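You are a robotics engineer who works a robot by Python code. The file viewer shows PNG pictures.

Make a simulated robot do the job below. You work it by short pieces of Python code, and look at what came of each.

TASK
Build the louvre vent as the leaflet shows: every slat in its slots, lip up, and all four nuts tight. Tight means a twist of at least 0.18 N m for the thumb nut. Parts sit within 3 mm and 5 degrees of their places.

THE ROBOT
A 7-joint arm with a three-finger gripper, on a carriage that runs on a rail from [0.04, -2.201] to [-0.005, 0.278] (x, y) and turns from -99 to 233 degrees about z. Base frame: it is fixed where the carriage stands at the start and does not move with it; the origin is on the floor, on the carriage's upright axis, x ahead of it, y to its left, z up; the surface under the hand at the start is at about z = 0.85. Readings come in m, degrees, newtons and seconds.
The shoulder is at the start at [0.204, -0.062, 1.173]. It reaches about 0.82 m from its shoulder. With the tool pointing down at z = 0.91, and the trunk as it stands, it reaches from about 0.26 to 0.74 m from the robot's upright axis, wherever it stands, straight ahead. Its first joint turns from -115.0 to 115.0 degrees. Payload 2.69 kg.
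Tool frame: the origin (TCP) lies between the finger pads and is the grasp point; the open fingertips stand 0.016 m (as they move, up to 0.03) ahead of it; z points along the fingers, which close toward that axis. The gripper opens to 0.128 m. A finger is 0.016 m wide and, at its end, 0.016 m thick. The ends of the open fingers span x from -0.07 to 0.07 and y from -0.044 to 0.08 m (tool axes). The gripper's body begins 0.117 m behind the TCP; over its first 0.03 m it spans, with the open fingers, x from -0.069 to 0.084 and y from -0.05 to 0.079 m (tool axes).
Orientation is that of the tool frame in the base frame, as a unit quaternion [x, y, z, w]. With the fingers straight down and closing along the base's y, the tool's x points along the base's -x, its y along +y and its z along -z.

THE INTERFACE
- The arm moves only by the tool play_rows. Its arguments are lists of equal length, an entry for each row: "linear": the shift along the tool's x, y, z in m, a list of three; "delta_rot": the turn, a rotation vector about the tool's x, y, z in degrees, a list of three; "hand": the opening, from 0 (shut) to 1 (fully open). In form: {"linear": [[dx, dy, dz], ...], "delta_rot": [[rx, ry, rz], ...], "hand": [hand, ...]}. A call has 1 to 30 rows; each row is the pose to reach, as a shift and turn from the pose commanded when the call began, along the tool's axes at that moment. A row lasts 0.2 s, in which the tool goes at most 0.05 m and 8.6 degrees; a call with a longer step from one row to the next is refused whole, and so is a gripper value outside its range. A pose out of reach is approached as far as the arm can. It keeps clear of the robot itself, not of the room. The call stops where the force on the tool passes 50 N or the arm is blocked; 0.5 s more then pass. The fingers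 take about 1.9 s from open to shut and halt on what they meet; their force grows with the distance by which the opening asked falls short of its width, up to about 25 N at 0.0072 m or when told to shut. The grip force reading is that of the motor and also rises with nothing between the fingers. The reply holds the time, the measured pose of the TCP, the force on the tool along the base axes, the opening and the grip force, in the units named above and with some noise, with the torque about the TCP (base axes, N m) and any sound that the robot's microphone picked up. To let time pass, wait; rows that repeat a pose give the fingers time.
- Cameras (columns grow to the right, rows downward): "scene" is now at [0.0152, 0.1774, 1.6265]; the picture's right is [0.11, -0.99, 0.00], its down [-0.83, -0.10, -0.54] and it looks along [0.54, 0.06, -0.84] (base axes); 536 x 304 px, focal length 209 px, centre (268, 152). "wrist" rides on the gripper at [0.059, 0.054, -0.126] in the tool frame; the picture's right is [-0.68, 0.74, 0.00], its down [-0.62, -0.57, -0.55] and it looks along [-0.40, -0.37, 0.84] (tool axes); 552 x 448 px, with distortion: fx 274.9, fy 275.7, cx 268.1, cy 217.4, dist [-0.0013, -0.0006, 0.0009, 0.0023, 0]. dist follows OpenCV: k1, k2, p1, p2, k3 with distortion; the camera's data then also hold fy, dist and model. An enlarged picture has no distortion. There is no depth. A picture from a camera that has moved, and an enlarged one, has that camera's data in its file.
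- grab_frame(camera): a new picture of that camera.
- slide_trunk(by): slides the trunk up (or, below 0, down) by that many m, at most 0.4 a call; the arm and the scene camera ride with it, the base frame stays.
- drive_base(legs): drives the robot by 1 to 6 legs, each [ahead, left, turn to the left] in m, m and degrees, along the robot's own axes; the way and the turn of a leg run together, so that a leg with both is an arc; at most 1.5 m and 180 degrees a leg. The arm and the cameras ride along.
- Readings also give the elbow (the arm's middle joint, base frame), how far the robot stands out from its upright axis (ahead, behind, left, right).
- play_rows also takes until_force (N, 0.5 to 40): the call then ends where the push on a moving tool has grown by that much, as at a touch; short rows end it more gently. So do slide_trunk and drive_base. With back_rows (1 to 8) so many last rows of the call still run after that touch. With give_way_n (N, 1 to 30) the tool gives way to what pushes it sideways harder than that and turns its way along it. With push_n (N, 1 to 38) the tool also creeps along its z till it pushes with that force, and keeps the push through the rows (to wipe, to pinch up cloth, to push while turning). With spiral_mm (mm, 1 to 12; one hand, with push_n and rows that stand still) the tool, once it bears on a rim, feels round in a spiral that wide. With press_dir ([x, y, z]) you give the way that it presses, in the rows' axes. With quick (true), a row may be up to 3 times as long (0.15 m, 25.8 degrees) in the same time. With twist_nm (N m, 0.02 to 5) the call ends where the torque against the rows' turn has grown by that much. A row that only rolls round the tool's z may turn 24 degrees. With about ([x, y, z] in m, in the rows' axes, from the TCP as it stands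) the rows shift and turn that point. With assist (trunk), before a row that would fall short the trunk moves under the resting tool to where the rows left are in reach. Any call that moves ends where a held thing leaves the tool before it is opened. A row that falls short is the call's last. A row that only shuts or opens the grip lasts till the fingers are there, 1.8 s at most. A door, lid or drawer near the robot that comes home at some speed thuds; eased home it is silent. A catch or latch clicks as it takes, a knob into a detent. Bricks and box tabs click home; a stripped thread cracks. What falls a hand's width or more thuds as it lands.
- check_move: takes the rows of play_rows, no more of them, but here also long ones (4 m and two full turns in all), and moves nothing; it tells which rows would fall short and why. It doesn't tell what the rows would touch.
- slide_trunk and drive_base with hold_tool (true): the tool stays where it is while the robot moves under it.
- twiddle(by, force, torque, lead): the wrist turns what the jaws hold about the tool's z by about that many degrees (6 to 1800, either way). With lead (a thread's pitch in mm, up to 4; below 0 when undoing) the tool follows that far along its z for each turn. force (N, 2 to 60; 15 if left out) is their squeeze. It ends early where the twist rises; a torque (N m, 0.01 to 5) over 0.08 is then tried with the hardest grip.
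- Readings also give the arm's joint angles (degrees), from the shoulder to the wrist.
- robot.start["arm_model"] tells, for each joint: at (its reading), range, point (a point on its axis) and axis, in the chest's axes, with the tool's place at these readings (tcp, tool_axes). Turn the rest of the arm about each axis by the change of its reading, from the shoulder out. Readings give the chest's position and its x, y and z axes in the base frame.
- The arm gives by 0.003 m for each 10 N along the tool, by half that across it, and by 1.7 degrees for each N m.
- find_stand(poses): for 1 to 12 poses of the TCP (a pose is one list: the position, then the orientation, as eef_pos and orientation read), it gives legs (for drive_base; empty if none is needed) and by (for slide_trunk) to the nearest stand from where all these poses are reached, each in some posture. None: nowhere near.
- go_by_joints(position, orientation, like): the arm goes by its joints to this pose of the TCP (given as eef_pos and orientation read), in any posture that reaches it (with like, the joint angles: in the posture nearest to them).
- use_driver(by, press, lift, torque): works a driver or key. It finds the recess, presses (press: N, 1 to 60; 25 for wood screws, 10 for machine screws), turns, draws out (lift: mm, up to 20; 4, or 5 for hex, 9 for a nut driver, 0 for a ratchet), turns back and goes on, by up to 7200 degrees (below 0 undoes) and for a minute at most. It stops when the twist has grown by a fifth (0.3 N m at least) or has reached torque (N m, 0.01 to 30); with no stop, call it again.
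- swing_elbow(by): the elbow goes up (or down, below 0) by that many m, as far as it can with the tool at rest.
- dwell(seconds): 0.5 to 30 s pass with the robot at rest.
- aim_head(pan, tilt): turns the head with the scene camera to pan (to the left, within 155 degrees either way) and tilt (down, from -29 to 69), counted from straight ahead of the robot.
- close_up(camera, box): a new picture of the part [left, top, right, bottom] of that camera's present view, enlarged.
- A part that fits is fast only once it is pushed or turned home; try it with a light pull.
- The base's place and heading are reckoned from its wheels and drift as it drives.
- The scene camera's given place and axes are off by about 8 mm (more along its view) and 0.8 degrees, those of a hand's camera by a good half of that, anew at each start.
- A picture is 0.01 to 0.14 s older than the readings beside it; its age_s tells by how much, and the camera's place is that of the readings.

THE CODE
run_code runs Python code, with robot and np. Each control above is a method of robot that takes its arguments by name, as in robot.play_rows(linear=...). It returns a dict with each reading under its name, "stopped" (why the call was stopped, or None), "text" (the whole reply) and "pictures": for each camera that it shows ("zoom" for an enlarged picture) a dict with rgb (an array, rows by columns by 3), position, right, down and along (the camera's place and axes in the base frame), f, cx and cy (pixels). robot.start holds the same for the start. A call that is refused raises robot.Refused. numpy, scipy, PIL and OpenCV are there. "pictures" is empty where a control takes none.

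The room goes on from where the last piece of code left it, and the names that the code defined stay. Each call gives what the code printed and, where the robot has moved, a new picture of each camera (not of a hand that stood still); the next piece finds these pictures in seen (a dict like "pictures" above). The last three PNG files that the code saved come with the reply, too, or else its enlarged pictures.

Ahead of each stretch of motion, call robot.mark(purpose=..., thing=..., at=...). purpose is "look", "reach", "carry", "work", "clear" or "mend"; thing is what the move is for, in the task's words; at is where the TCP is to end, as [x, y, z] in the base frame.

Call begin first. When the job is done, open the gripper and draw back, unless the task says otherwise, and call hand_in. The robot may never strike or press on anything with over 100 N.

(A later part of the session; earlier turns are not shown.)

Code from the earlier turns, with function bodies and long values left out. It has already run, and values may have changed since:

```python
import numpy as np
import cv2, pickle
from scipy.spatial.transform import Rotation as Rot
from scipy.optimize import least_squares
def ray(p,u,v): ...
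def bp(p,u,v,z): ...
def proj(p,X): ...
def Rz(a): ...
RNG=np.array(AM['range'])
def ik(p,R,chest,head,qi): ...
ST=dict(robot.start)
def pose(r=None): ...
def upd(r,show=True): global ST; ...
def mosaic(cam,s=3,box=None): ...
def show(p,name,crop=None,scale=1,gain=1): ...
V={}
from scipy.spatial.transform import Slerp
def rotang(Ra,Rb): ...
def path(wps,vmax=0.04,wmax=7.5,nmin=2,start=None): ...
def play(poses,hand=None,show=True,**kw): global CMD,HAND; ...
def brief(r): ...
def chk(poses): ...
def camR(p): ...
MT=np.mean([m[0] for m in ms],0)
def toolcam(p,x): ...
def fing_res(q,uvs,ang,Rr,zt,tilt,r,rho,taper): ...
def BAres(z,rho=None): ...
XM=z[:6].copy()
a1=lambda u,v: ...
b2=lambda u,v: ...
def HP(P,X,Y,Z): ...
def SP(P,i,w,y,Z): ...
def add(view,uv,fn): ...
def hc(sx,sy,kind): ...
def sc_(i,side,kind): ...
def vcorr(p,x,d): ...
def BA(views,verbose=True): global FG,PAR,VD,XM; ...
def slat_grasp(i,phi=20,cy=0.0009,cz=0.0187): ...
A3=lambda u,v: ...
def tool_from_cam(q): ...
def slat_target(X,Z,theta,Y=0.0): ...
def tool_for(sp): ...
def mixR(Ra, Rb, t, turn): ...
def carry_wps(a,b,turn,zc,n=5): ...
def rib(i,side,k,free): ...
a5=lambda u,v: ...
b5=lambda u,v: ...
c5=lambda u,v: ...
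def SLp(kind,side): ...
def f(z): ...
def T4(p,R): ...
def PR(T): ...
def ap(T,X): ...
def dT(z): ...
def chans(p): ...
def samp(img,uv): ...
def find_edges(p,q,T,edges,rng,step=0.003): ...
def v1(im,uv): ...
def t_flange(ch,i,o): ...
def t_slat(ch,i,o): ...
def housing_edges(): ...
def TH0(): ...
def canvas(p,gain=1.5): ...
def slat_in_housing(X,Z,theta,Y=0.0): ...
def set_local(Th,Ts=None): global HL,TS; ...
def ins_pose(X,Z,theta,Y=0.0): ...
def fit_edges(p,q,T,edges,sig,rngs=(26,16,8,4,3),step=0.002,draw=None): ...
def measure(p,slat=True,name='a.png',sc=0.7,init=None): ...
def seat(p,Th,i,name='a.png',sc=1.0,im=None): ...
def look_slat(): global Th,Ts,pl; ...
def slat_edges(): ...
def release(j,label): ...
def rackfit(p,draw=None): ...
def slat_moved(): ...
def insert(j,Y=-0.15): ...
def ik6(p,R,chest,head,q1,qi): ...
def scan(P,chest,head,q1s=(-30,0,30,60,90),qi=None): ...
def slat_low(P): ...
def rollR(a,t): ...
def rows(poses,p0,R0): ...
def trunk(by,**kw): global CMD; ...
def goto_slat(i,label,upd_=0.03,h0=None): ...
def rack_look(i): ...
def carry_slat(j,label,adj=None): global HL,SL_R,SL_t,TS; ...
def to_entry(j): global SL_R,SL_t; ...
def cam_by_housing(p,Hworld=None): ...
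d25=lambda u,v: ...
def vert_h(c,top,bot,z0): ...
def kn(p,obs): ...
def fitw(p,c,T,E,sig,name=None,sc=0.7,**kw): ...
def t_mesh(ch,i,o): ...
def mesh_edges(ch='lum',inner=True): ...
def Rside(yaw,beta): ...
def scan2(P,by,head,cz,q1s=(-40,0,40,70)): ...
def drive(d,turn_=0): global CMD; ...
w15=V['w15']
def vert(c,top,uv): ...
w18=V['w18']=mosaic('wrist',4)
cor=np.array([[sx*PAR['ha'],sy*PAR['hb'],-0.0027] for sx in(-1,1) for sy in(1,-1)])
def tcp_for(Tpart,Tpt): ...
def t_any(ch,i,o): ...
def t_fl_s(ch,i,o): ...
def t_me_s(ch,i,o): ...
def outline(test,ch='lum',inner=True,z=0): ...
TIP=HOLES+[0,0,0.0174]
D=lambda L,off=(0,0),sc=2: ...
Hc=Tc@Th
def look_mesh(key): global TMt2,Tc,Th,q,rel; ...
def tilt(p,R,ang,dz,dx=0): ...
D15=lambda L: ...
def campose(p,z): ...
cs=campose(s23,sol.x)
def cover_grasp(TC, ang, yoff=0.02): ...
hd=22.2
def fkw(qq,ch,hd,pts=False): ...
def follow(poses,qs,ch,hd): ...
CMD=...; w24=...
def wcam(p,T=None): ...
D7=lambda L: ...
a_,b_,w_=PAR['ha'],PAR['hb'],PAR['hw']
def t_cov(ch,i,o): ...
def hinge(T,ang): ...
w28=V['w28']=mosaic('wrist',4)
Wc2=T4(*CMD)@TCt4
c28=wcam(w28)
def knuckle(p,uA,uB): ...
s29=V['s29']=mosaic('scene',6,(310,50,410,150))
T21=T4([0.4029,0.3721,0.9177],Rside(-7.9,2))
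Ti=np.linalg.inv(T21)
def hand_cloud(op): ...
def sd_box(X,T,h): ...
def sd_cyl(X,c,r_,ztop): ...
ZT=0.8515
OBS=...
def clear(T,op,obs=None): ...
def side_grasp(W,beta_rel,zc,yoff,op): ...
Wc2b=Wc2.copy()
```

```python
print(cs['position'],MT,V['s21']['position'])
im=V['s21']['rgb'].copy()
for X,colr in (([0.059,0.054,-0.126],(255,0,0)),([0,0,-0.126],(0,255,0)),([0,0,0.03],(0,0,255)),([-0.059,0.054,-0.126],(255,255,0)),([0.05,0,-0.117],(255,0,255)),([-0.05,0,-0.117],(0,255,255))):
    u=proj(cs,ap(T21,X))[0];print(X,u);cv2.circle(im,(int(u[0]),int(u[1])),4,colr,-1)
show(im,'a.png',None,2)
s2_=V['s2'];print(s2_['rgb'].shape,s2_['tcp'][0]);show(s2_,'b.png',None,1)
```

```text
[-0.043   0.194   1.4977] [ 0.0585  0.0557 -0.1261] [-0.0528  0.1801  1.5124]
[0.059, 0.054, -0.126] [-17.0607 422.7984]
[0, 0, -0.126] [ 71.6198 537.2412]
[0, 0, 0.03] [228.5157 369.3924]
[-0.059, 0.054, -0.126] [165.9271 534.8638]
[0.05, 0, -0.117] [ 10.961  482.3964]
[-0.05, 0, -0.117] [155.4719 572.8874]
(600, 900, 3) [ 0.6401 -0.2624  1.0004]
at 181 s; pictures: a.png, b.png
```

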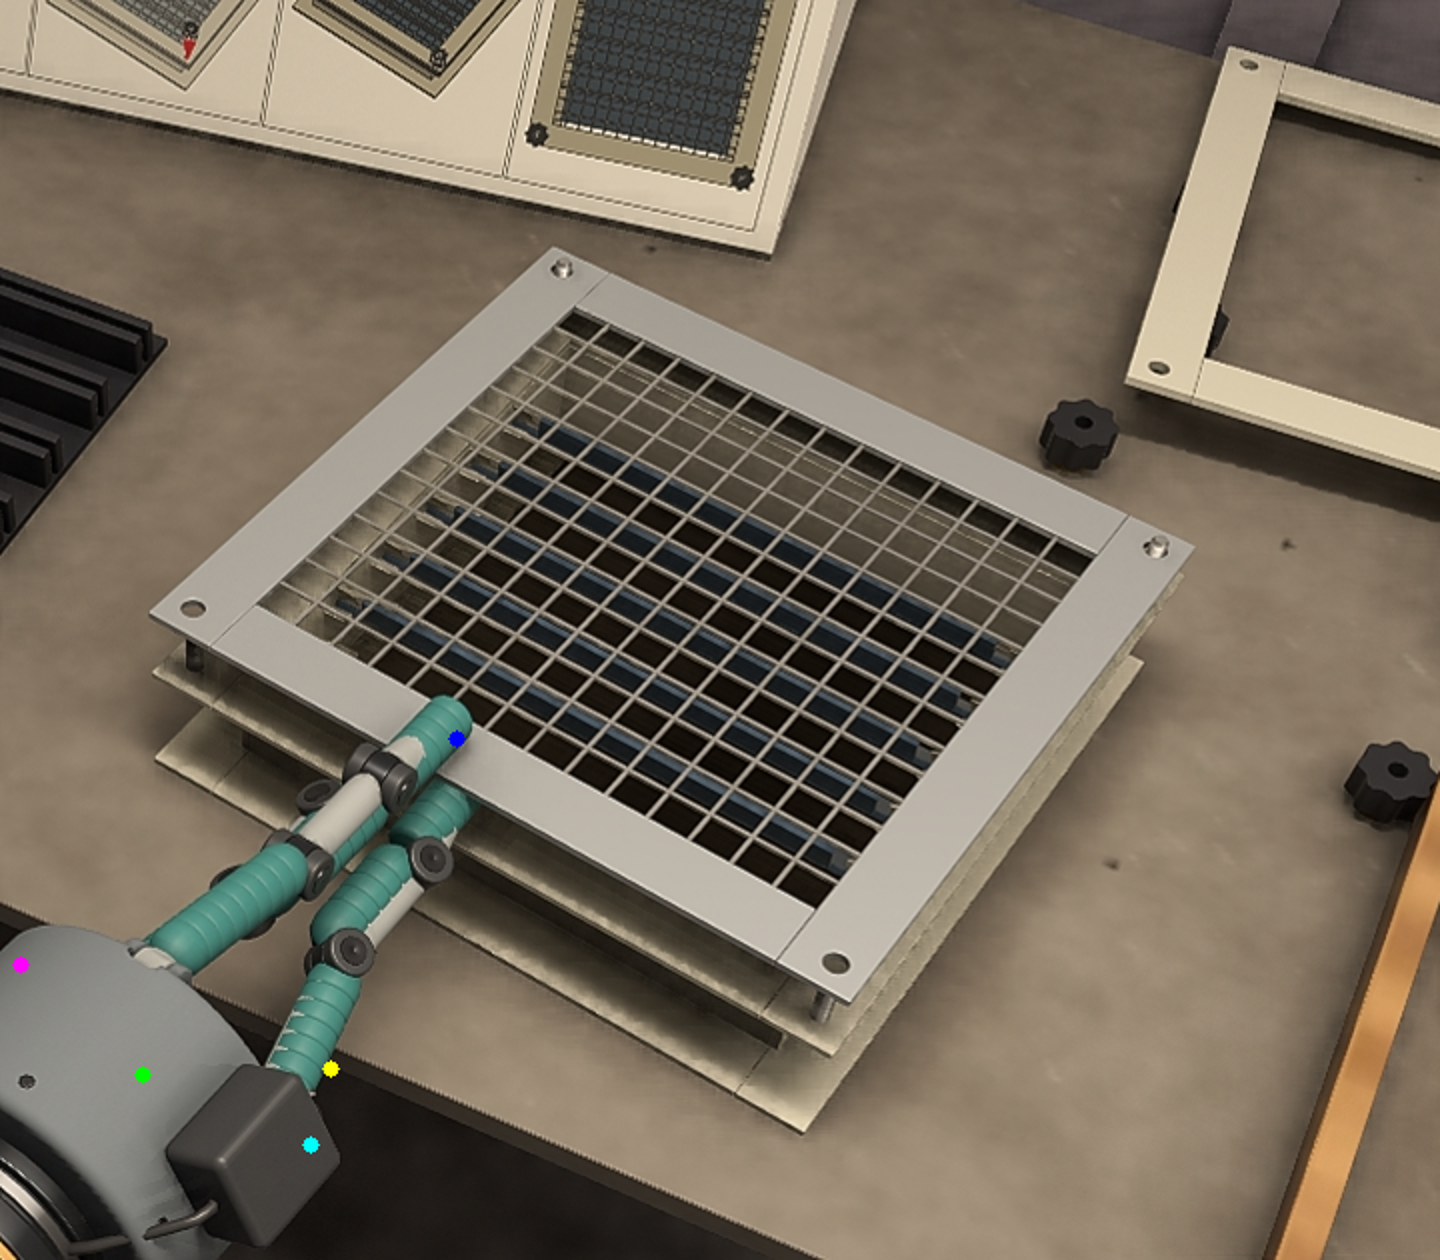

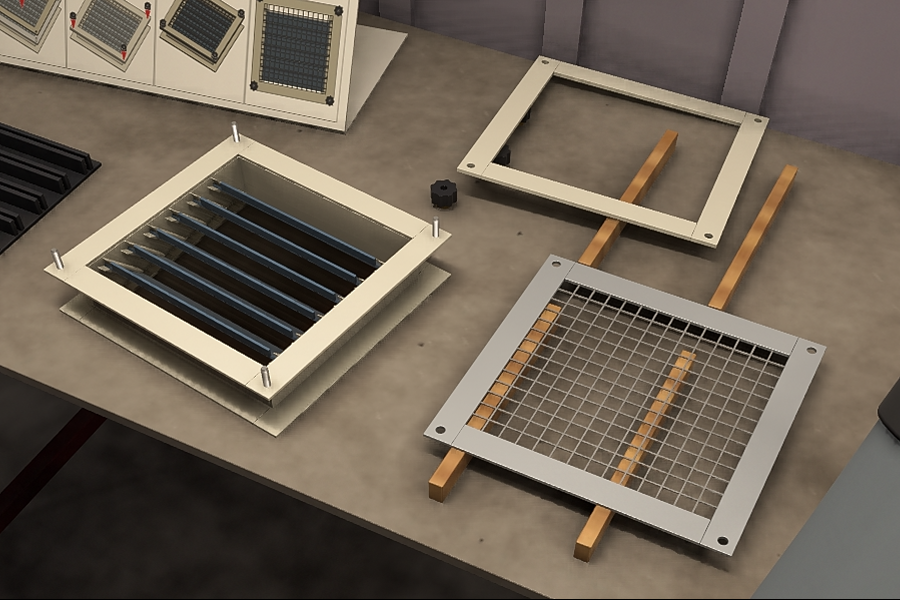

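```python
OP=0.025
G=side_grasp(Wc2b,16,0.003,0.023,OP);Pg2,Rg2=G[:3,3],G[:3,:3];fx=Wc2b[:3,0]
print(Pg2,clear(G,OP))
Pq=Pg2-fx*0.038+[0,0,0.003];print(Pq,clear(T4(Pq,Rg2),OP))
p0,R0=CMD
def mix(Ra,Rb,t): return Slerp([0,1],Rot.from_matrix([Ra,Rb]))(t).as_matrix()
wps=[(p0-R0[:,2]*0.028,mix(R0,Rg2,0.03)),(np.array([0.695,0.133,0.935]),mix(R0,Rg2,0.45)),(Pq+[-0.003,0,0.022],mix(R0,Rg2,0.97)),(Pq+[0,0,0.006],Rg2)]
pp=path(wps,vmax=0.025,wmax=6);print(len(pp))
print(chk(pp))
ext=[(Pg2,Rg2),(Pg2+[0,0,0.05],Rg2),(np.array([0.70,0.135,0.98]),Rside(5,5)),(np.array([0.55,0.15,0.98]),Rside(0,3)),(np.array([0.45,0.22,0.98]),Rside(-7,3)),(np.array([0.411,0.375,0.97]),Rside(-7.8,2)),(np.array([0.411,0.375,0.915]),Rside(-7.8,2))]
print(chk(pp+ext))
qn=np.array(ST['joint angles']);ch=np.array(ST['chest position']);print(ch)
print(follow(pp+ext,qn,ch,hd).round(0))
```

```text
[0.7303 0.1382 0.8792] {'table': (0.4, 'Cpad'), 'battenC': (3.7, 'Ck1'), 'battenM': (7.6, 'body'), 'nut1': (4.9, 'body'), 'housing': (27.8, 'Bprox'), 'studs': (31.5, 'body')}
[0.6927 0.1336 0.8853] {'table': (6.6, 'Cpad'), 'battenC': (4.2, 'Ck1'), 'battenM': (11.9, 'body'), 'nut1': (17.0, 'Cprox'), 'housing': (34.6, 'Bk2'), 'studs': (41.9, 'Bprox')}
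12
every row is in reach
every row is in reach
[-0.0018  0.0101  1.1762]
[[ -17.   42.   58.   75.    4.   33.   63.    0.]
 [ -19.   44.   55.   78.    5.   32.   61.    0.]
 [ -26.   54.   52.   84.   18.   23.   51.    0.]
 [ -42.   73.   55.   82.   35.   20.   35.    0.]
 [ -59.   92.   60.   74.   47.   19.   22.    0.]
 [ -74.  107.   66.   65.   56.   19.   14.    0.]
 [ -89.  121.   73.   54.   65.   17.    9.    0.]
 [-103.  132.   81.   41.   72.   16.    5.    0.]
 [-106.  135.   84.   44.  115.   18.  -38.    0.]
 [-106.  135.   87.   47.  136.   27.  -65.    0.]
 [-105.  135.   91.   43.  139.   30.  -69.    0.]
 [-104.  134.   93.   41.  139.   31.  -69.    0.]
 [ -87.  119.   96.   37.  134.   31.  -65.    0.]
 [ -92.  123.   87.   43.  133.   28.  -62.    0.]
 [-108.  135.   87.   50.  152.   51.  -94.    0.]
 [-112.  133.   73.  106.  149.  103. -122.    0.]
 [-105.  103.   73.  127.  164.  132. -127.    0.]
 [ -86.   60.   83.  128.  164.  153. -132.   52.]
 [ -87.   62.   93.  117.  164.  151. -131.   53.]]
at 181 s; pictures: scene, wrist
```

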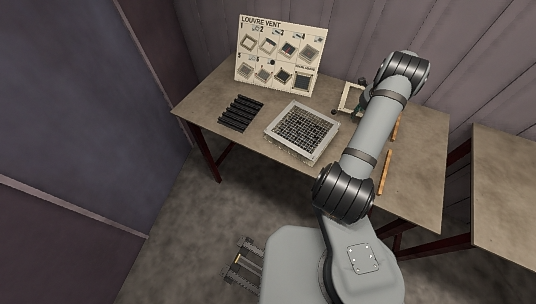

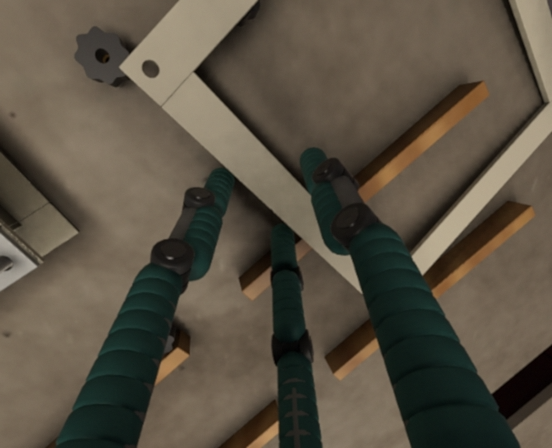

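```python
def sd_frame(X,W,t=0.0038):
    return np.min([sd_box(X,W@T4(c,np.eye(3)),h) for c,h in (([-a_+w_/2,0,-t/2],[w_/2,b_,t/2]),([a_-w_/2,0,-t/2],[w_/2,b_,t/2]),([0,b_-w_/2,-t/2],[a_,w_/2,t/2]),([0,-b_+w_/2,-t/2],[a_,w_/2,t/2]))],0)
OB2=dict(OBS);OB2['cover']=lambda X:sd_frame(X,Wc2b)
n=len(pp);hs=np.interp(np.arange(n),[0,2,n-3,n],[0.38,0.38,OP/0.128,OP/0.128])
worst=[]
for (p,R),h in zip(pp,hs):
    c_=clear(T4(p,R),h*0.128,OB2);k=min(c_,key=lambda k:c_[k][0]);worst.append(c_[k][0]);print(p.round(3),round(h,2),k,c_[k])
if min(worst)>0.5:
    robot.mark(purpose='reach',thing='cover frame',at=Pg2.round(4).tolist())
    r=play(pp,hand=hs)
    w29=V['w29']=mosaic('wrist',4);q=toolcam(w29,XM);im=canvas(w29)
    TCt5,z,info=fit_edges(w29,q,np.linalg.inv(T4(*CMD))@Wc2b,outline(t_cov),[.003,.003,.003,.01,.01,.01],rngs=(20,12,8,4,3),draw=im);print(z[:3]*1000,np.degrees(z[3:]),info)
    Wc3=T4(*CMD)@TCt5;print(ap(Wc3,cor*[1,1,0]-[0,0,0.0038]));show(im,'a.png',None,0.7)
```

```text
[0.728 0.135 0.904] 0.38 battenC (1.9, 'Cpad')
[0.722 0.133 0.921] 0.38 cover (14.3, 'Bpad')
[0.714 0.133 0.928] 0.38 battenC (20.6, 'Cpad')
[0.705 0.133 0.932] 0.35 battenC (25.2, 'Cpad')
[0.698 0.133 0.934] 0.33 battenC (28.5, 'Cpad')
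[0.695 0.133 0.935] 0.3 battenC (30.5, 'Cpad')
[0.693 0.133 0.933] 0.27 battenC (30.4, 'Cpad')
[0.691 0.133 0.928] 0.25 battenC (28.4, 'Cpad')
[0.69  0.134 0.92 ] 0.22 battenC (24.7, 'Cpad')
[0.69  0.134 0.91 ] 0.2 battenC (19.0, 'Ck1')
[0.691 0.134 0.898] 0.2 battenC (9.7, 'Ck1')
[0.693 0.134 0.891] 0.2 battenC (6.2, 'Ck1')
time_s: 184.9 | eef_pos: [0.6892, 0.134, 0.8876] | ft_force: [0.5, -0.3, 0.3] | wrist_torque: [0.02, 0.02, -0.03] | grip_width: 0.0243 | grasp_force: 0.1 | joint angles: [-77.7, 112.2, 80.9, 76.4, 139.9, 55.5, -91.1] | joints allow a turn about the tool's z of: [290.0, -100.0] err mm [-3.5  0.4 -3.7] deg [-0.2   0.68 -0.25]
[-1.5787  0.009  -0.7571] [-0.5958 -0.4171 -0.1607] {0: (51, 0.6), 1: (54, 0.3), 2: (49, 1.0), 3: (37, 2.3), 4: (28, 0.6), 5: (61, 0.5), 6: (56, 1.3), 7: (45, 1.2)}
[[ 0.7193  0.238   0.879 ]
 [ 0.7471 -0.0061  0.8672]
 [ 0.9536  0.2657  0.861 ]
 [ 0.9814  0.0215  0.8492]]
at 185 s; pictures: scene, wrist, a.png
```

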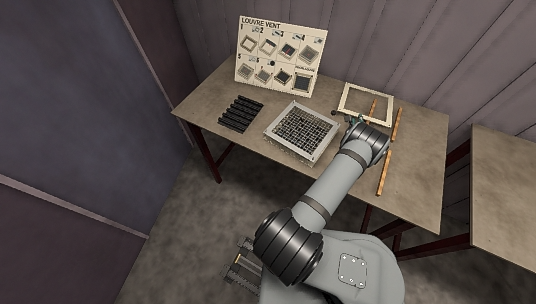

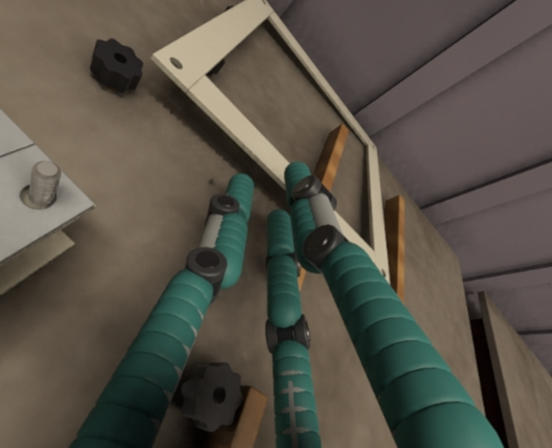

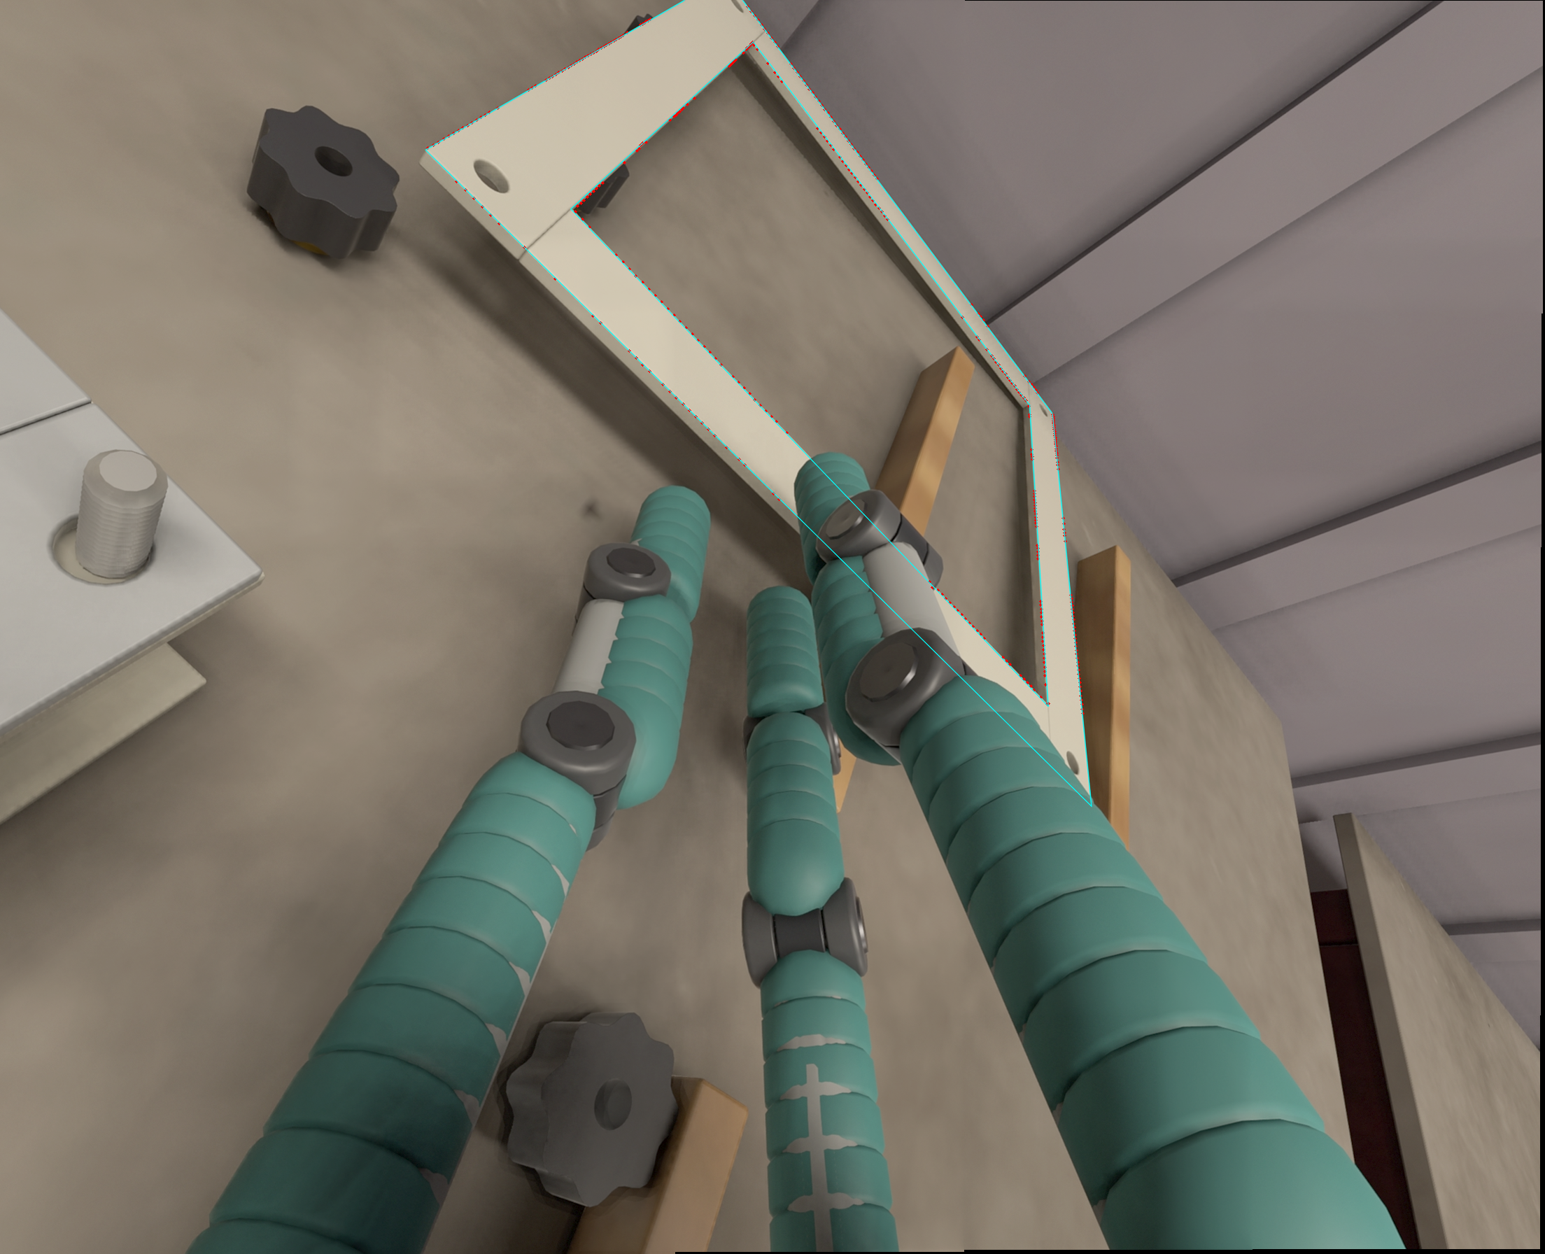

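```python
qn=np.array(ST['joint angles']);ch=np.array(ST['chest position']);print(ch,ST['elbow'])
Ppl=np.array([0.412,0.375,0.915]);Rpl=Rside(-7.8,2)
ext=path([(Pg2,Rg2),(Pg2+[0,0,0.05],Rg2),(np.array([0.70,0.135,0.98]),Rside(5,5)),(np.array([0.55,0.15,0.98]),Rside(0,3)),(np.array([0.45,0.22,0.98]),Rside(-7,3)),(Ppl+[0,0,0.055],Rpl),(Ppl,Rpl),(Ppl+[-0.04,0.005,0],Rpl)],vmax=0.045)
print(len(ext),chk(ext))
rng=np.random.default_rng(0)
for by in (-0.2,-0.1,0.01,0.12,0.245):
  for cz in (1.0,1.18,1.3):
    sols=[]
    for k in range(25):
        seed=np.array([rng.uniform(-110,110),rng.uniform(-130,130),rng.uniform(20,130),rng.uniform(30,140),rng.uniform(60,160),rng.uniform(30,150),rng.uniform(-160,0)])
        qq,e=ik(Ppl,Rpl,np.array([0.0,by,cz]),hd,seed)
        if e<0.3 and qq[5]>0 and qq[4]>0: sols.append(qq)
    if sols:
        sols=np.array(sols);m=np.minimum(sols-RNG[:,0],RNG[:,1]-sols).min(1);j=m.argmax();print(by,cz,len(sols),sols[j].round(0),m[j].round(0))
    else: print(by,cz,'none')
```

```text
[-0.      0.0093  1.1824] [0.3099, 0.1245, 1.1926]
22 would fall short: row 15, 16, 17, 18, 19, 20, 21, 22 (row 15: joint 5 at its end (1 is at the shoulder); short by 0.012 m and 0.0 degrees; another posture of the arm reaches the last pose; with assist the robot looks for a place from which the rows are in reach)
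-0.2 1.0 none
-0.2 1.18 none
-0.2 1.3 none
-0.1 1.0 none
-0.1 1.18 none
-0.1 1.3 none
0.01 1.0 none
0.01 1.18 none
0.01 1.3 none
0.12 1.0 none
0.12 1.18 none
0.12 1.3 none
0.245 1.0 none
0.245 1.18 none
0.245 1.3 12 [-102.  119.  115.   93.  130.  153. -148.] 10.0
at 185 s; pictures: scene, wrist
```

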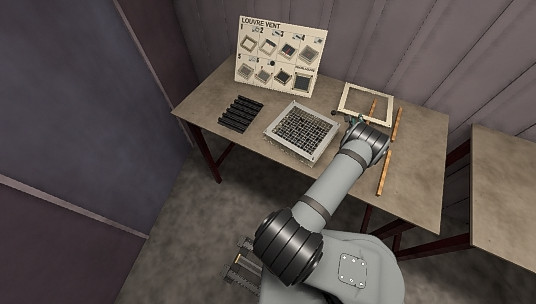

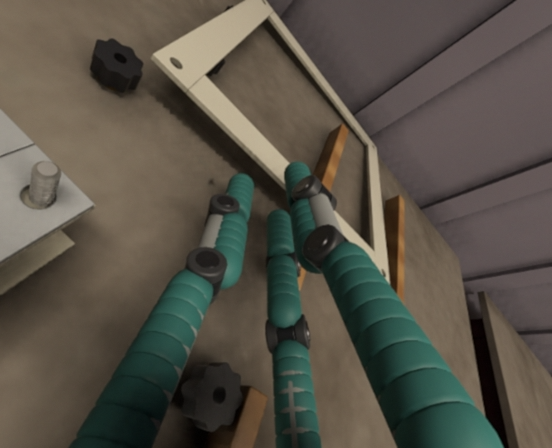

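```python
res=[]
for zs,bs in ((0.95,30),(0.96,40),(0.98,40),(0.98,30)):
    S=np.array([0.68,0.134,zs]);RS=Rside(6.6,bs);qs=follow(path([(S,RS)]),qn,ch,hd)[-1,:7]
    for ze,be in ((0.95,30),(0.96,22),(0.97,35)):
        E=np.array([0.68,0.134,ze]);RE=Rside(6.6,be)
        for s0 in ([-78,112,70,90,10,-40,100.],[-50,85,55,110,0,-55,110.]):
            qe,e=ik(E,RE,ch,hd,np.array(s0))
            Ts=[fkw(qs+(qe-qs)*t,ch,hd) for t in np.linspace(0,1,21)];X=np.array([T[:3,3] for T in Ts])
            print(zs,bs,qs.round(0),'|',ze,be,qe.round(0),round(e,1),'min',X.min(0).round(3),'max',X.max(0).round(3))
```

```text
0.95 30 [-78. 111.  64.  87. 141.  38. -84.] | 0.95 30 [-73. 107.  63.  91. -17. -42. 114.] 0.0 min [0.566 0.038 0.841] max [0.68 0.16 0.95]
0.95 30 [-78. 111.  64.  87. 141.  38. -84.] | 0.95 30 [-49.  84.  57. 111.  -7. -57. 110.] 0.0 min [0.543 0.016 0.829] max [0.68  0.155 0.95 ]
0.95 30 [-78. 111.  64.  87. 141.  38. -84.] | 0.96 22 [-79. 113.  67.  89. -10. -53. 114.] 0.0 min [0.557 0.017 0.83 ] max [0.68  0.154 0.96 ]
0.95 30 [-78. 111.  64.  87. 141.  38. -84.] | 0.96 22 [-54.  90.  61. 110.  -2. -70. 113.] 0.0 min [ 0.528 -0.011  0.817] max [0.68 0.15 0.96]
0.95 30 [-78. 111.  64.  87. 141.  38. -84.] | 0.97 35 [-66. 100.  55.  96. -24. -33. 117.] 0.0 min [0.575 0.055 0.86 ] max [0.68  0.164 0.97 ]
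0.95 30 [-78. 111.  64.  87. 141.  38. -84.] | 0.97 35 [-46.  80.  50. 113. -13. -45. 110.] 0.0 min [0.559 0.04  0.851] max [0.68  0.161 0.97 ]
0.96 40 [-66.  99.  56.  91. 132.  24. -68.] | 0.95 30 [-73. 107.  63.  91. -17. -42. 114.] 0.0 min [0.596 0.031 0.88 ] max [0.68  0.136 0.96 ]
0.96 40 [-66.  99.  56.  91. 132.  24. -68.] | 0.95 30 [-49.  84.  57. 111.  -7. -57. 110.] 0.0 min [0.573 0.006 0.869] max [0.68  0.134 0.96 ]
0.96 40 [-66.  99.  56.  91. 132.  24. -68.] | 0.96 22 [-79. 113.  67.  89. -10. -53. 114.] 0.0 min [0.587 0.01  0.872] max [0.681 0.135 0.96 ]
0.96 40 [-66.  99.  56.  91. 132.  24. -68.] | 0.96 22 [-54.  90.  61. 110.  -2. -70. 113.] 0.0 min [ 0.56 -0.02  0.86] max [0.68  0.134 0.96 ]
0.96 40 [-66.  99.  56.  91. 132.  24. -68.] | 0.97 35 [-66. 100.  55.  96. -24. -33. 117.] 0.0 min [0.604 0.047 0.897] max [0.68  0.138 0.97 ]
0.96 40 [-66.  99.  56.  91. 132.  24. -68.] | 0.97 35 [-46.  80.  50. 113. -13. -45. 110.] 0.0 min [0.588 0.03  0.887] max [0.68  0.136 0.97 ]
0.98 40 [-64.  97.  52.  94. 130.  22. -64.] | 0.95 30 [-73. 107.  63.  91. -17. -42. 114.] 0.0 min [0.601 0.031 0.895] max [0.68  0.135 0.98 ]
0.98 40 [-64.  97.  52.  94. 130.  22. -64.] | 0.95 30 [-49.  84.  57. 111.  -7. -57. 110.] 0.0 min [0.578 0.006 0.883] max [0.68  0.134 0.98 ]
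0.98 40 [-64.  97.  52.  94. 130.  22. -64.] | 0.96 22 [-79. 113.  67.  89. -10. -53. 114.] 0.0 min [0.592 0.01  0.888] max [0.681 0.134 0.98 ]
0.98 40 [-64.  97.  52.  94. 130.  22. -64.] | 0.96 22 [-54.  90.  61. 110.  -2. -70. 113.] 0.0 min [ 0.566 -0.021  0.876] max [0.68  0.134 0.98 ]
0.98 40 [-64.  97.  52.  94. 130.  22. -64.] | 0.97 35 [-66. 100.  55.  96. -24. -33. 117.] 0.0 min [0.608 0.047 0.911] max [0.68  0.136 0.98 ]
0.98 40 [-64.  97.  52.  94. 130.  22. -64.] | 0.97 35 [-46.  80.  50. 113. -13. -45. 110.] 0.0 min [0.592 0.029 0.902] max [0.68  0.135 0.98 ]
0.98 30 [-77. 111.  59.  89. 140.  36. -81.] | 0.95 30 [-73. 107.  63.  91. -17. -42. 114.] 0.0 min [0.573 0.036 0.862] max [0.68  0.153 0.98 ]
0.98 30 [-77. 111.  59.  89. 140.  36. -81.] | 0.95 30 [-49.  84.  57. 111.  -7. -57. 110.] 0.0 min [0.55  0.015 0.85 ] max [0.68  0.149 0.98 ]
0.98 30 [-77. 111.  59.  89. 140.  36. -81.] | 0.96 22 [-79. 113.  67.  89. -10. -53. 114.] 0.0 min [0.565 0.015 0.852] max [0.68  0.149 0.98 ]
0.98 30 [-77. 111.  59.  89. 140.  36. -81.] | 0.96 22 [-54.  90.  61. 110.  -2. -70. 113.] 0.0 min [ 0.536 -0.014  0.839] max [0.68  0.145 0.98 ]
0.98 30 [-77. 111.  59.  89. 140.  36. -81.] | 0.97 35 [-66. 100.  55.  96. -24. -33. 117.] 0.0 min [0.582 0.053 0.881] max [0.68  0.158 0.98 ]
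0.98 30 [-77. 111.  59.  89. 140.  36. -81.] | 0.97 35 [-46.  80.  50. 113. -13. -45. 110.] 0.0 min [0.566 0.038 0.871] max [0.68  0.155 0.98 ]
at 185 s; pictures: none, as the robot has not moved
```

```python
robot.mark(purpose='mend',thing='cover frame',at=Pq.round(4).tolist())
S=np.array([0.69,0.134,1.005]);RS=Rside(6.6,46)
pp=path([(CMD[0]+[-0.003,0,0.025],mix(CMD[1],RS,0.1)),(S,RS)],vmax=0.035,wmax=7)
print([min(v[0] for v in clear(T4(p,R),OP,OB2).values()) for p,R in pp],chk(pp))
r=play(pp,hand=OP/0.128)
qs=np.array(r['joint angles']);ch=np.array(r['chest position']);cand=[]
for ze,be in ((0.99,32),(0.99,36),(1.0,30),(0.98,38),(1.0,26)):
    E=np.array([0.69,0.134,ze]);RE=Rside(6.6,be)
    for j1 in (qs[0],qs[0]+15):
        qe,e=ik(E,RE,ch,hd,np.array([j1,qs[1]-(j1-qs[0]),qs[2],qs[3]+5,-15,-35,112.]))
        X=np.array([fkw(qs+(qe-qs)*t,ch,hd)[:3,3] for t in np.linspace(0,1,21)])
        print(ze,be,qe.round(0),round(e,1),'min',X.min(0).round(3),'max',X.max(0).round(3));cand.append((E,RE,qe,e,X))
```

```text
[10.9, 28.7, 52.3, 76.9, 92.8, 97.8] every row is in reach
time_s: 186.6 | eef_pos: [0.6908, 0.1352, 1.0085] | ft_force: [0.5, 0.1, 0.6] | wrist_torque: [0.02, 0.04, -0.02] | grip_width: 0.0243 | grasp_force: 0.1 | joint angles: [-45.4, 77.2, 41.8, 101.1, 114.4, 14.5, -44.1] | joints allow a turn about the tool's z of: [260.0, -220.0] err mm [0.8 1.2 3.5] deg [-0.13 -0.27 -0.19]
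0.99 32 [-48.  82.  49. 111. -14. -45. 112.] 0.0 min [0.629 0.026 0.95 ] max [0.691 0.135 1.008]
0.99 32 [-39.  72.  47. 118.  -9. -51. 110.] 0.0 min [0.623 0.019 0.945] max [0.691 0.135 1.008]
0.99 36 [-45.  79.  46. 110. -18. -38. 113.] 0.0 min [0.635 0.041 0.955] max [0.691 0.135 1.008]
0.99 36 [-36.  69.  44. 117. -12. -42. 110.] 0.0 min [0.63  0.035 0.951] max [0.691 0.135 1.008]
1.0 30 [-49.  84.  49. 111. -13. -48. 112.] 0.0 min [0.627 0.021 0.951] max [0.692 0.135 1.008]
1.0 30 [-40.  74.  46. 118.  -8. -53. 111.] 0.0 min [0.621 0.014 0.947] max [0.691 0.135 1.008]
0.98 38 [-44.  77.  47. 110. -19. -35. 113.] 0.0 min [0.637 0.046 0.953] max [0.691 0.135 1.008]
0.98 38 [-35.  67.  45. 116. -13. -40. 110.] 0.0 min [0.632 0.041 0.949] max [0.69  0.135 1.008]
1.0 26 [-52.  87.  51. 111.  -9. -55. 113.] 0.0 min [0.622 0.008 0.945] max [0.692 0.135 1.008]
1.0 26 [-42.  77.  49. 118.  -5. -61. 112.] 0.0 min [ 0.615 -0.001  0.941] max [0.692 0.135 1.008]
at 187 s; pictures: scene, wrist
```

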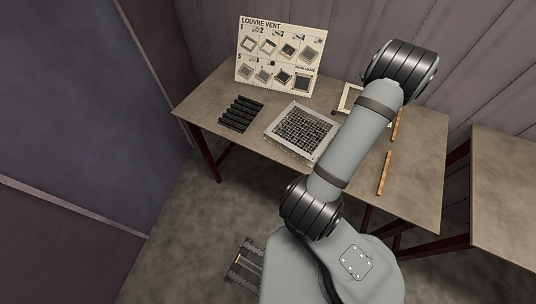

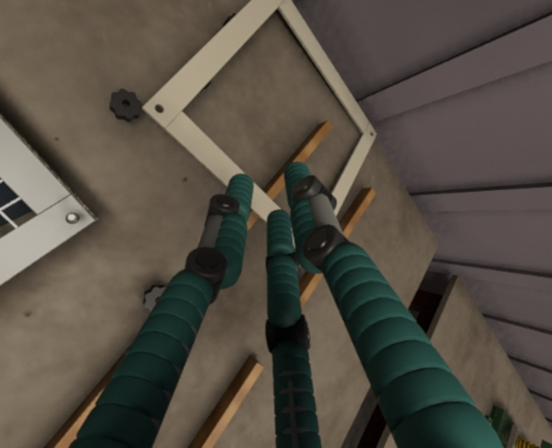

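```python
E,RE,qe,e,X=cand[0]
r=upd(robot.go_by_joints(position=E.tolist(),orientation=Rot.from_matrix(RE).as_quat().tolist(),like=qe.tolist()),False)
print(brief(r));m=pose();print(m[0]-E,rotang(m[1],RE));CMD=(E,RE) if np.linalg.norm(m[0]-E)<0.004 else m
robot.mark(purpose='reach',thing='cover frame',at=Pg2.round(4).tolist())
Pq2=Pq+[-0.002,0,0.004]
pp=path([(Pq2+[0,0,0.03],Rg2),(Pq2,Rg2)],vmax=0.025,wmax=5)
print(chk(pp))
r=play(pp,hand=OP/0.128)
w30=V['w30']=mosaic('wrist',4);q=toolcam(w30,XM);im=canvas(w30)
TCt5,z,info=fit_edges(w30,q,np.linalg.inv(T4(*CMD))@Wc3,outline(t_cov),[.003,.003,.003,.01,.01,.01],rngs=(20,12,8,4,3),draw=im);print(z[:3]*1000,np.degrees(z[3:]),info)
Wc4=T4(*CMD)@TCt5;print(ap(Wc4,cor*[1,1,0]-[0,0,0.0038]));show(im,'a.png',None,0.7)
ext=path([(Pg2,Rg2),(Pg2+[0,0,0.05],Rg2),(np.array([0.70,0.135,0.98]),Rside(5,5)),(np.array([0.55,0.15,0.98]),Rside(0,3)),(np.array([0.45,0.22,0.98]),Rside(-7,3)),(Ppl+[0,0,0.055],Rpl),(Ppl,Rpl),(Ppl+[-0.04,0.005,0],Rpl)],vmax=0.045)
print(len(ext),chk(ext))
```

```text
time_s: 190.0 | eef_pos: [0.6901, 0.1349, 0.9903] | ft_force: [0.1, -1.0, 0.0] | wrist_torque: [0.03, 0.01, 0.02] | grip_width: 0.0243 | grasp_force: 0.1 | joint angles: [-47.8, 81.9, 49.4, 111.0, -12.5, -46.1, 111.1]
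[0.0001 0.0009 0.0003] 0.31911221017870073
every row is in reach
time_s: 191.8 | eef_pos: [0.6907, 0.1343, 0.8911] | ft_force: [0.1, 0.3, 0.5] | wrist_torque: [-0.02, 0.02, 0.01] | grip_width: 0.0243 | grasp_force: 0.0 | joint angles: [-50.9, 87.3, 76.4, 99.1, -1.2, -76.7, 117.2] | joints allow a turn about the tool's z of: [50.0, -290.0] err mm [-0.   0.7  1.8] deg [ 0.1   0.1  -0.09]
[-0.3689 -0.889  -0.0103] [-0.0927 -0.0037  0.0795] {0: (69, 0.6), 1: (80, 0.5), 2: (66, 1.0), 3: (53, 2.2), 4: (31, 0.6), 5: (69, 0.5), 6: (56, 1.2), 7: (47, 1.1)}
[[ 0.7188  0.2369  0.8788]
 [ 0.7471 -0.0072  0.8673]
 [ 0.9531  0.2649  0.8609]
 [ 0.9813  0.0208  0.8494]]
22 every row is in reach
at 192 s; pictures: scene, wrist, a.png
```

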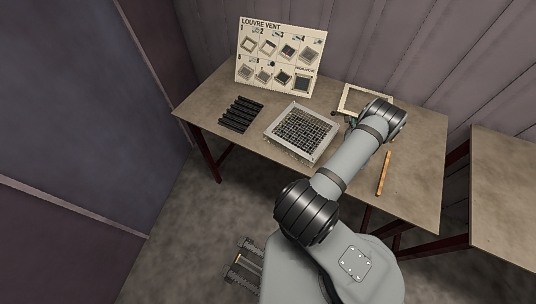

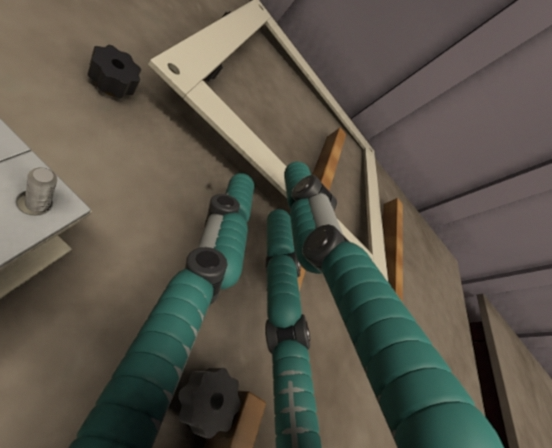

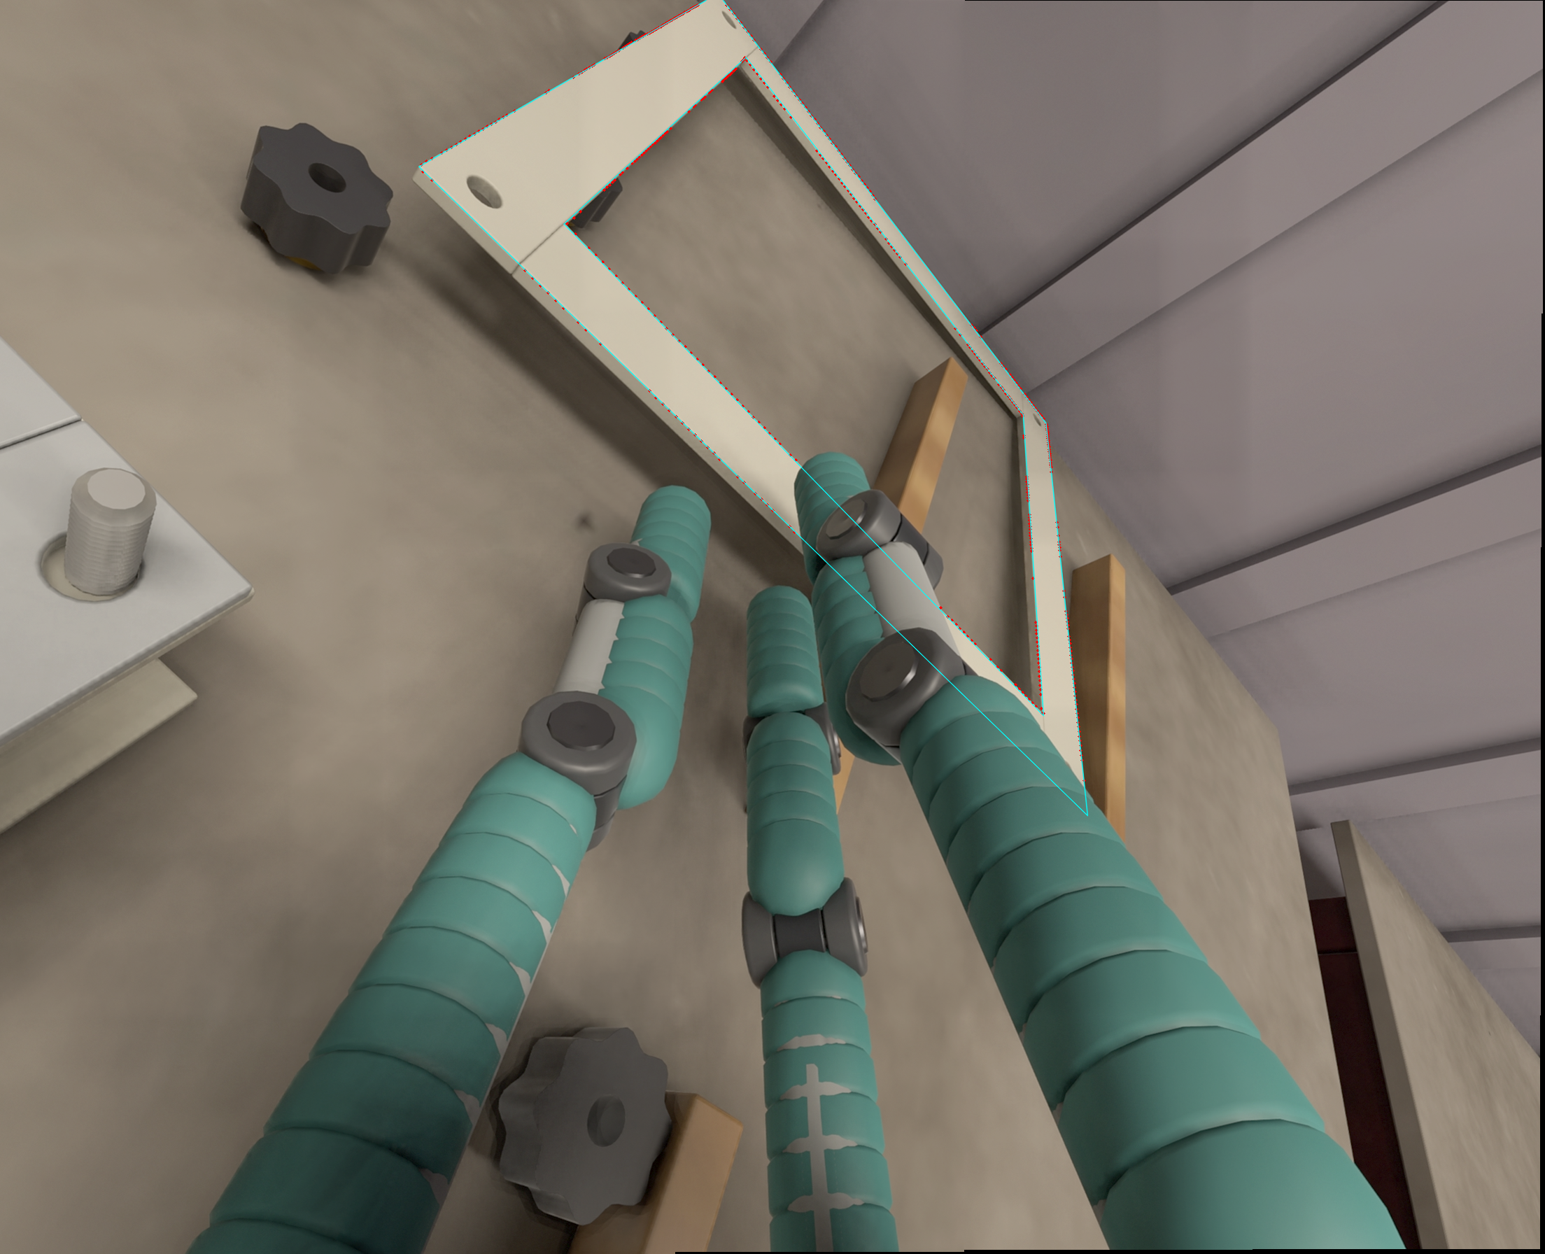

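```python
G=side_grasp(Wc4,16.3,0.003,0.0235,0.0243);Pg2,Rg2=G[:3,3],G[:3,:3];fx=Wc4[:3,0];print(Pg2,rotang(Rg2,CMD[1]))
def look_cover(key,init,name='a.png',rngs=(16,10,6,4,3),sig=[.003,.003,.003,.01,.01,.01]):
    w=V['w'+key]=mosaic('wrist',4);qq=toolcam(w,XM);im=canvas(w)
    T,z,info=fit_edges(w,qq,init,outline(t_cov),sig,rngs=rngs,draw=im);print('shift',(z[:3]*1000).round(1),np.degrees(z[3:]).round(2),info)
    print('bar bottom edges in tool mm',(ap(T,[[-a_,0.0235,-0.0038],[-a_+w_,0.0235,-0.0038]])*1000).round(1).tolist(),'rel',np.degrees(np.arctan2(T[1,0],T[2,0])).round(2))
    print(ap(T4(*CMD)@T,cor*[1,1,0]-[0,0,0.0038]));show(im,name,None,0.7);return T
pp=[(Pg2-fx*d+[0,0,h],Rg2) for d,h in((0.035,0.0035),(0.031,0.001),(0.026,0),(0.021,0),(0.016,0))]
r=play(pp,hand=OP/0.128,until_force=3);print(r['stopped'])
TCt6=look_cover('31',np.linalg.inv(T4(*CMD))@Wc4)
print('expected',ap(np.linalg.inv(T4(*CMD))@Wc4,[-a_,0.0235,-0.0038])*1000)
```

```text
[0.7283 0.1378 0.8773] 0.7039431982711675
time_s: 193.3 | eef_pos: [0.7127, 0.1366, 0.8787] | ft_force: [0.1, 0.1, 0.3] | wrist_torque: [-0.02, 0.0, -0.01] | grip_width: 0.0243 | grasp_force: 0.1 | joint angles: [-48.0, 83.1, 79.4, 93.4, -1.0, -73.8, 116.6] | joints allow a turn about the tool's z of: [50.0, -290.0] err mm [0.3 0.7 0.2] deg [ 0.33 -0.06 -0.09]
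None
shift [-4.2 -0.5  1.2] [-0.02 -0.29 -0.09] {0: (78, 1.2), 1: (50, 0.4), 2: (64, -0.0), 3: (33, 1.8), 4: (17, 0.0), 5: (79, -0.1), 7: (45, 1.7)}
bar bottom edges in tool mm [[-0.3, 1.7, 14.2], [-0.4, 8.4, 36.9]] rel 16.59
[[ 0.715   0.2361  0.8796]
 [ 0.7429 -0.0081  0.8682]
 [ 0.9494  0.2636  0.8628]
 [ 0.9772  0.0195  0.8515]]
expected [ 0.      2.3157 18.3569]
at 193 s; pictures: scene, wrist, a.png
```

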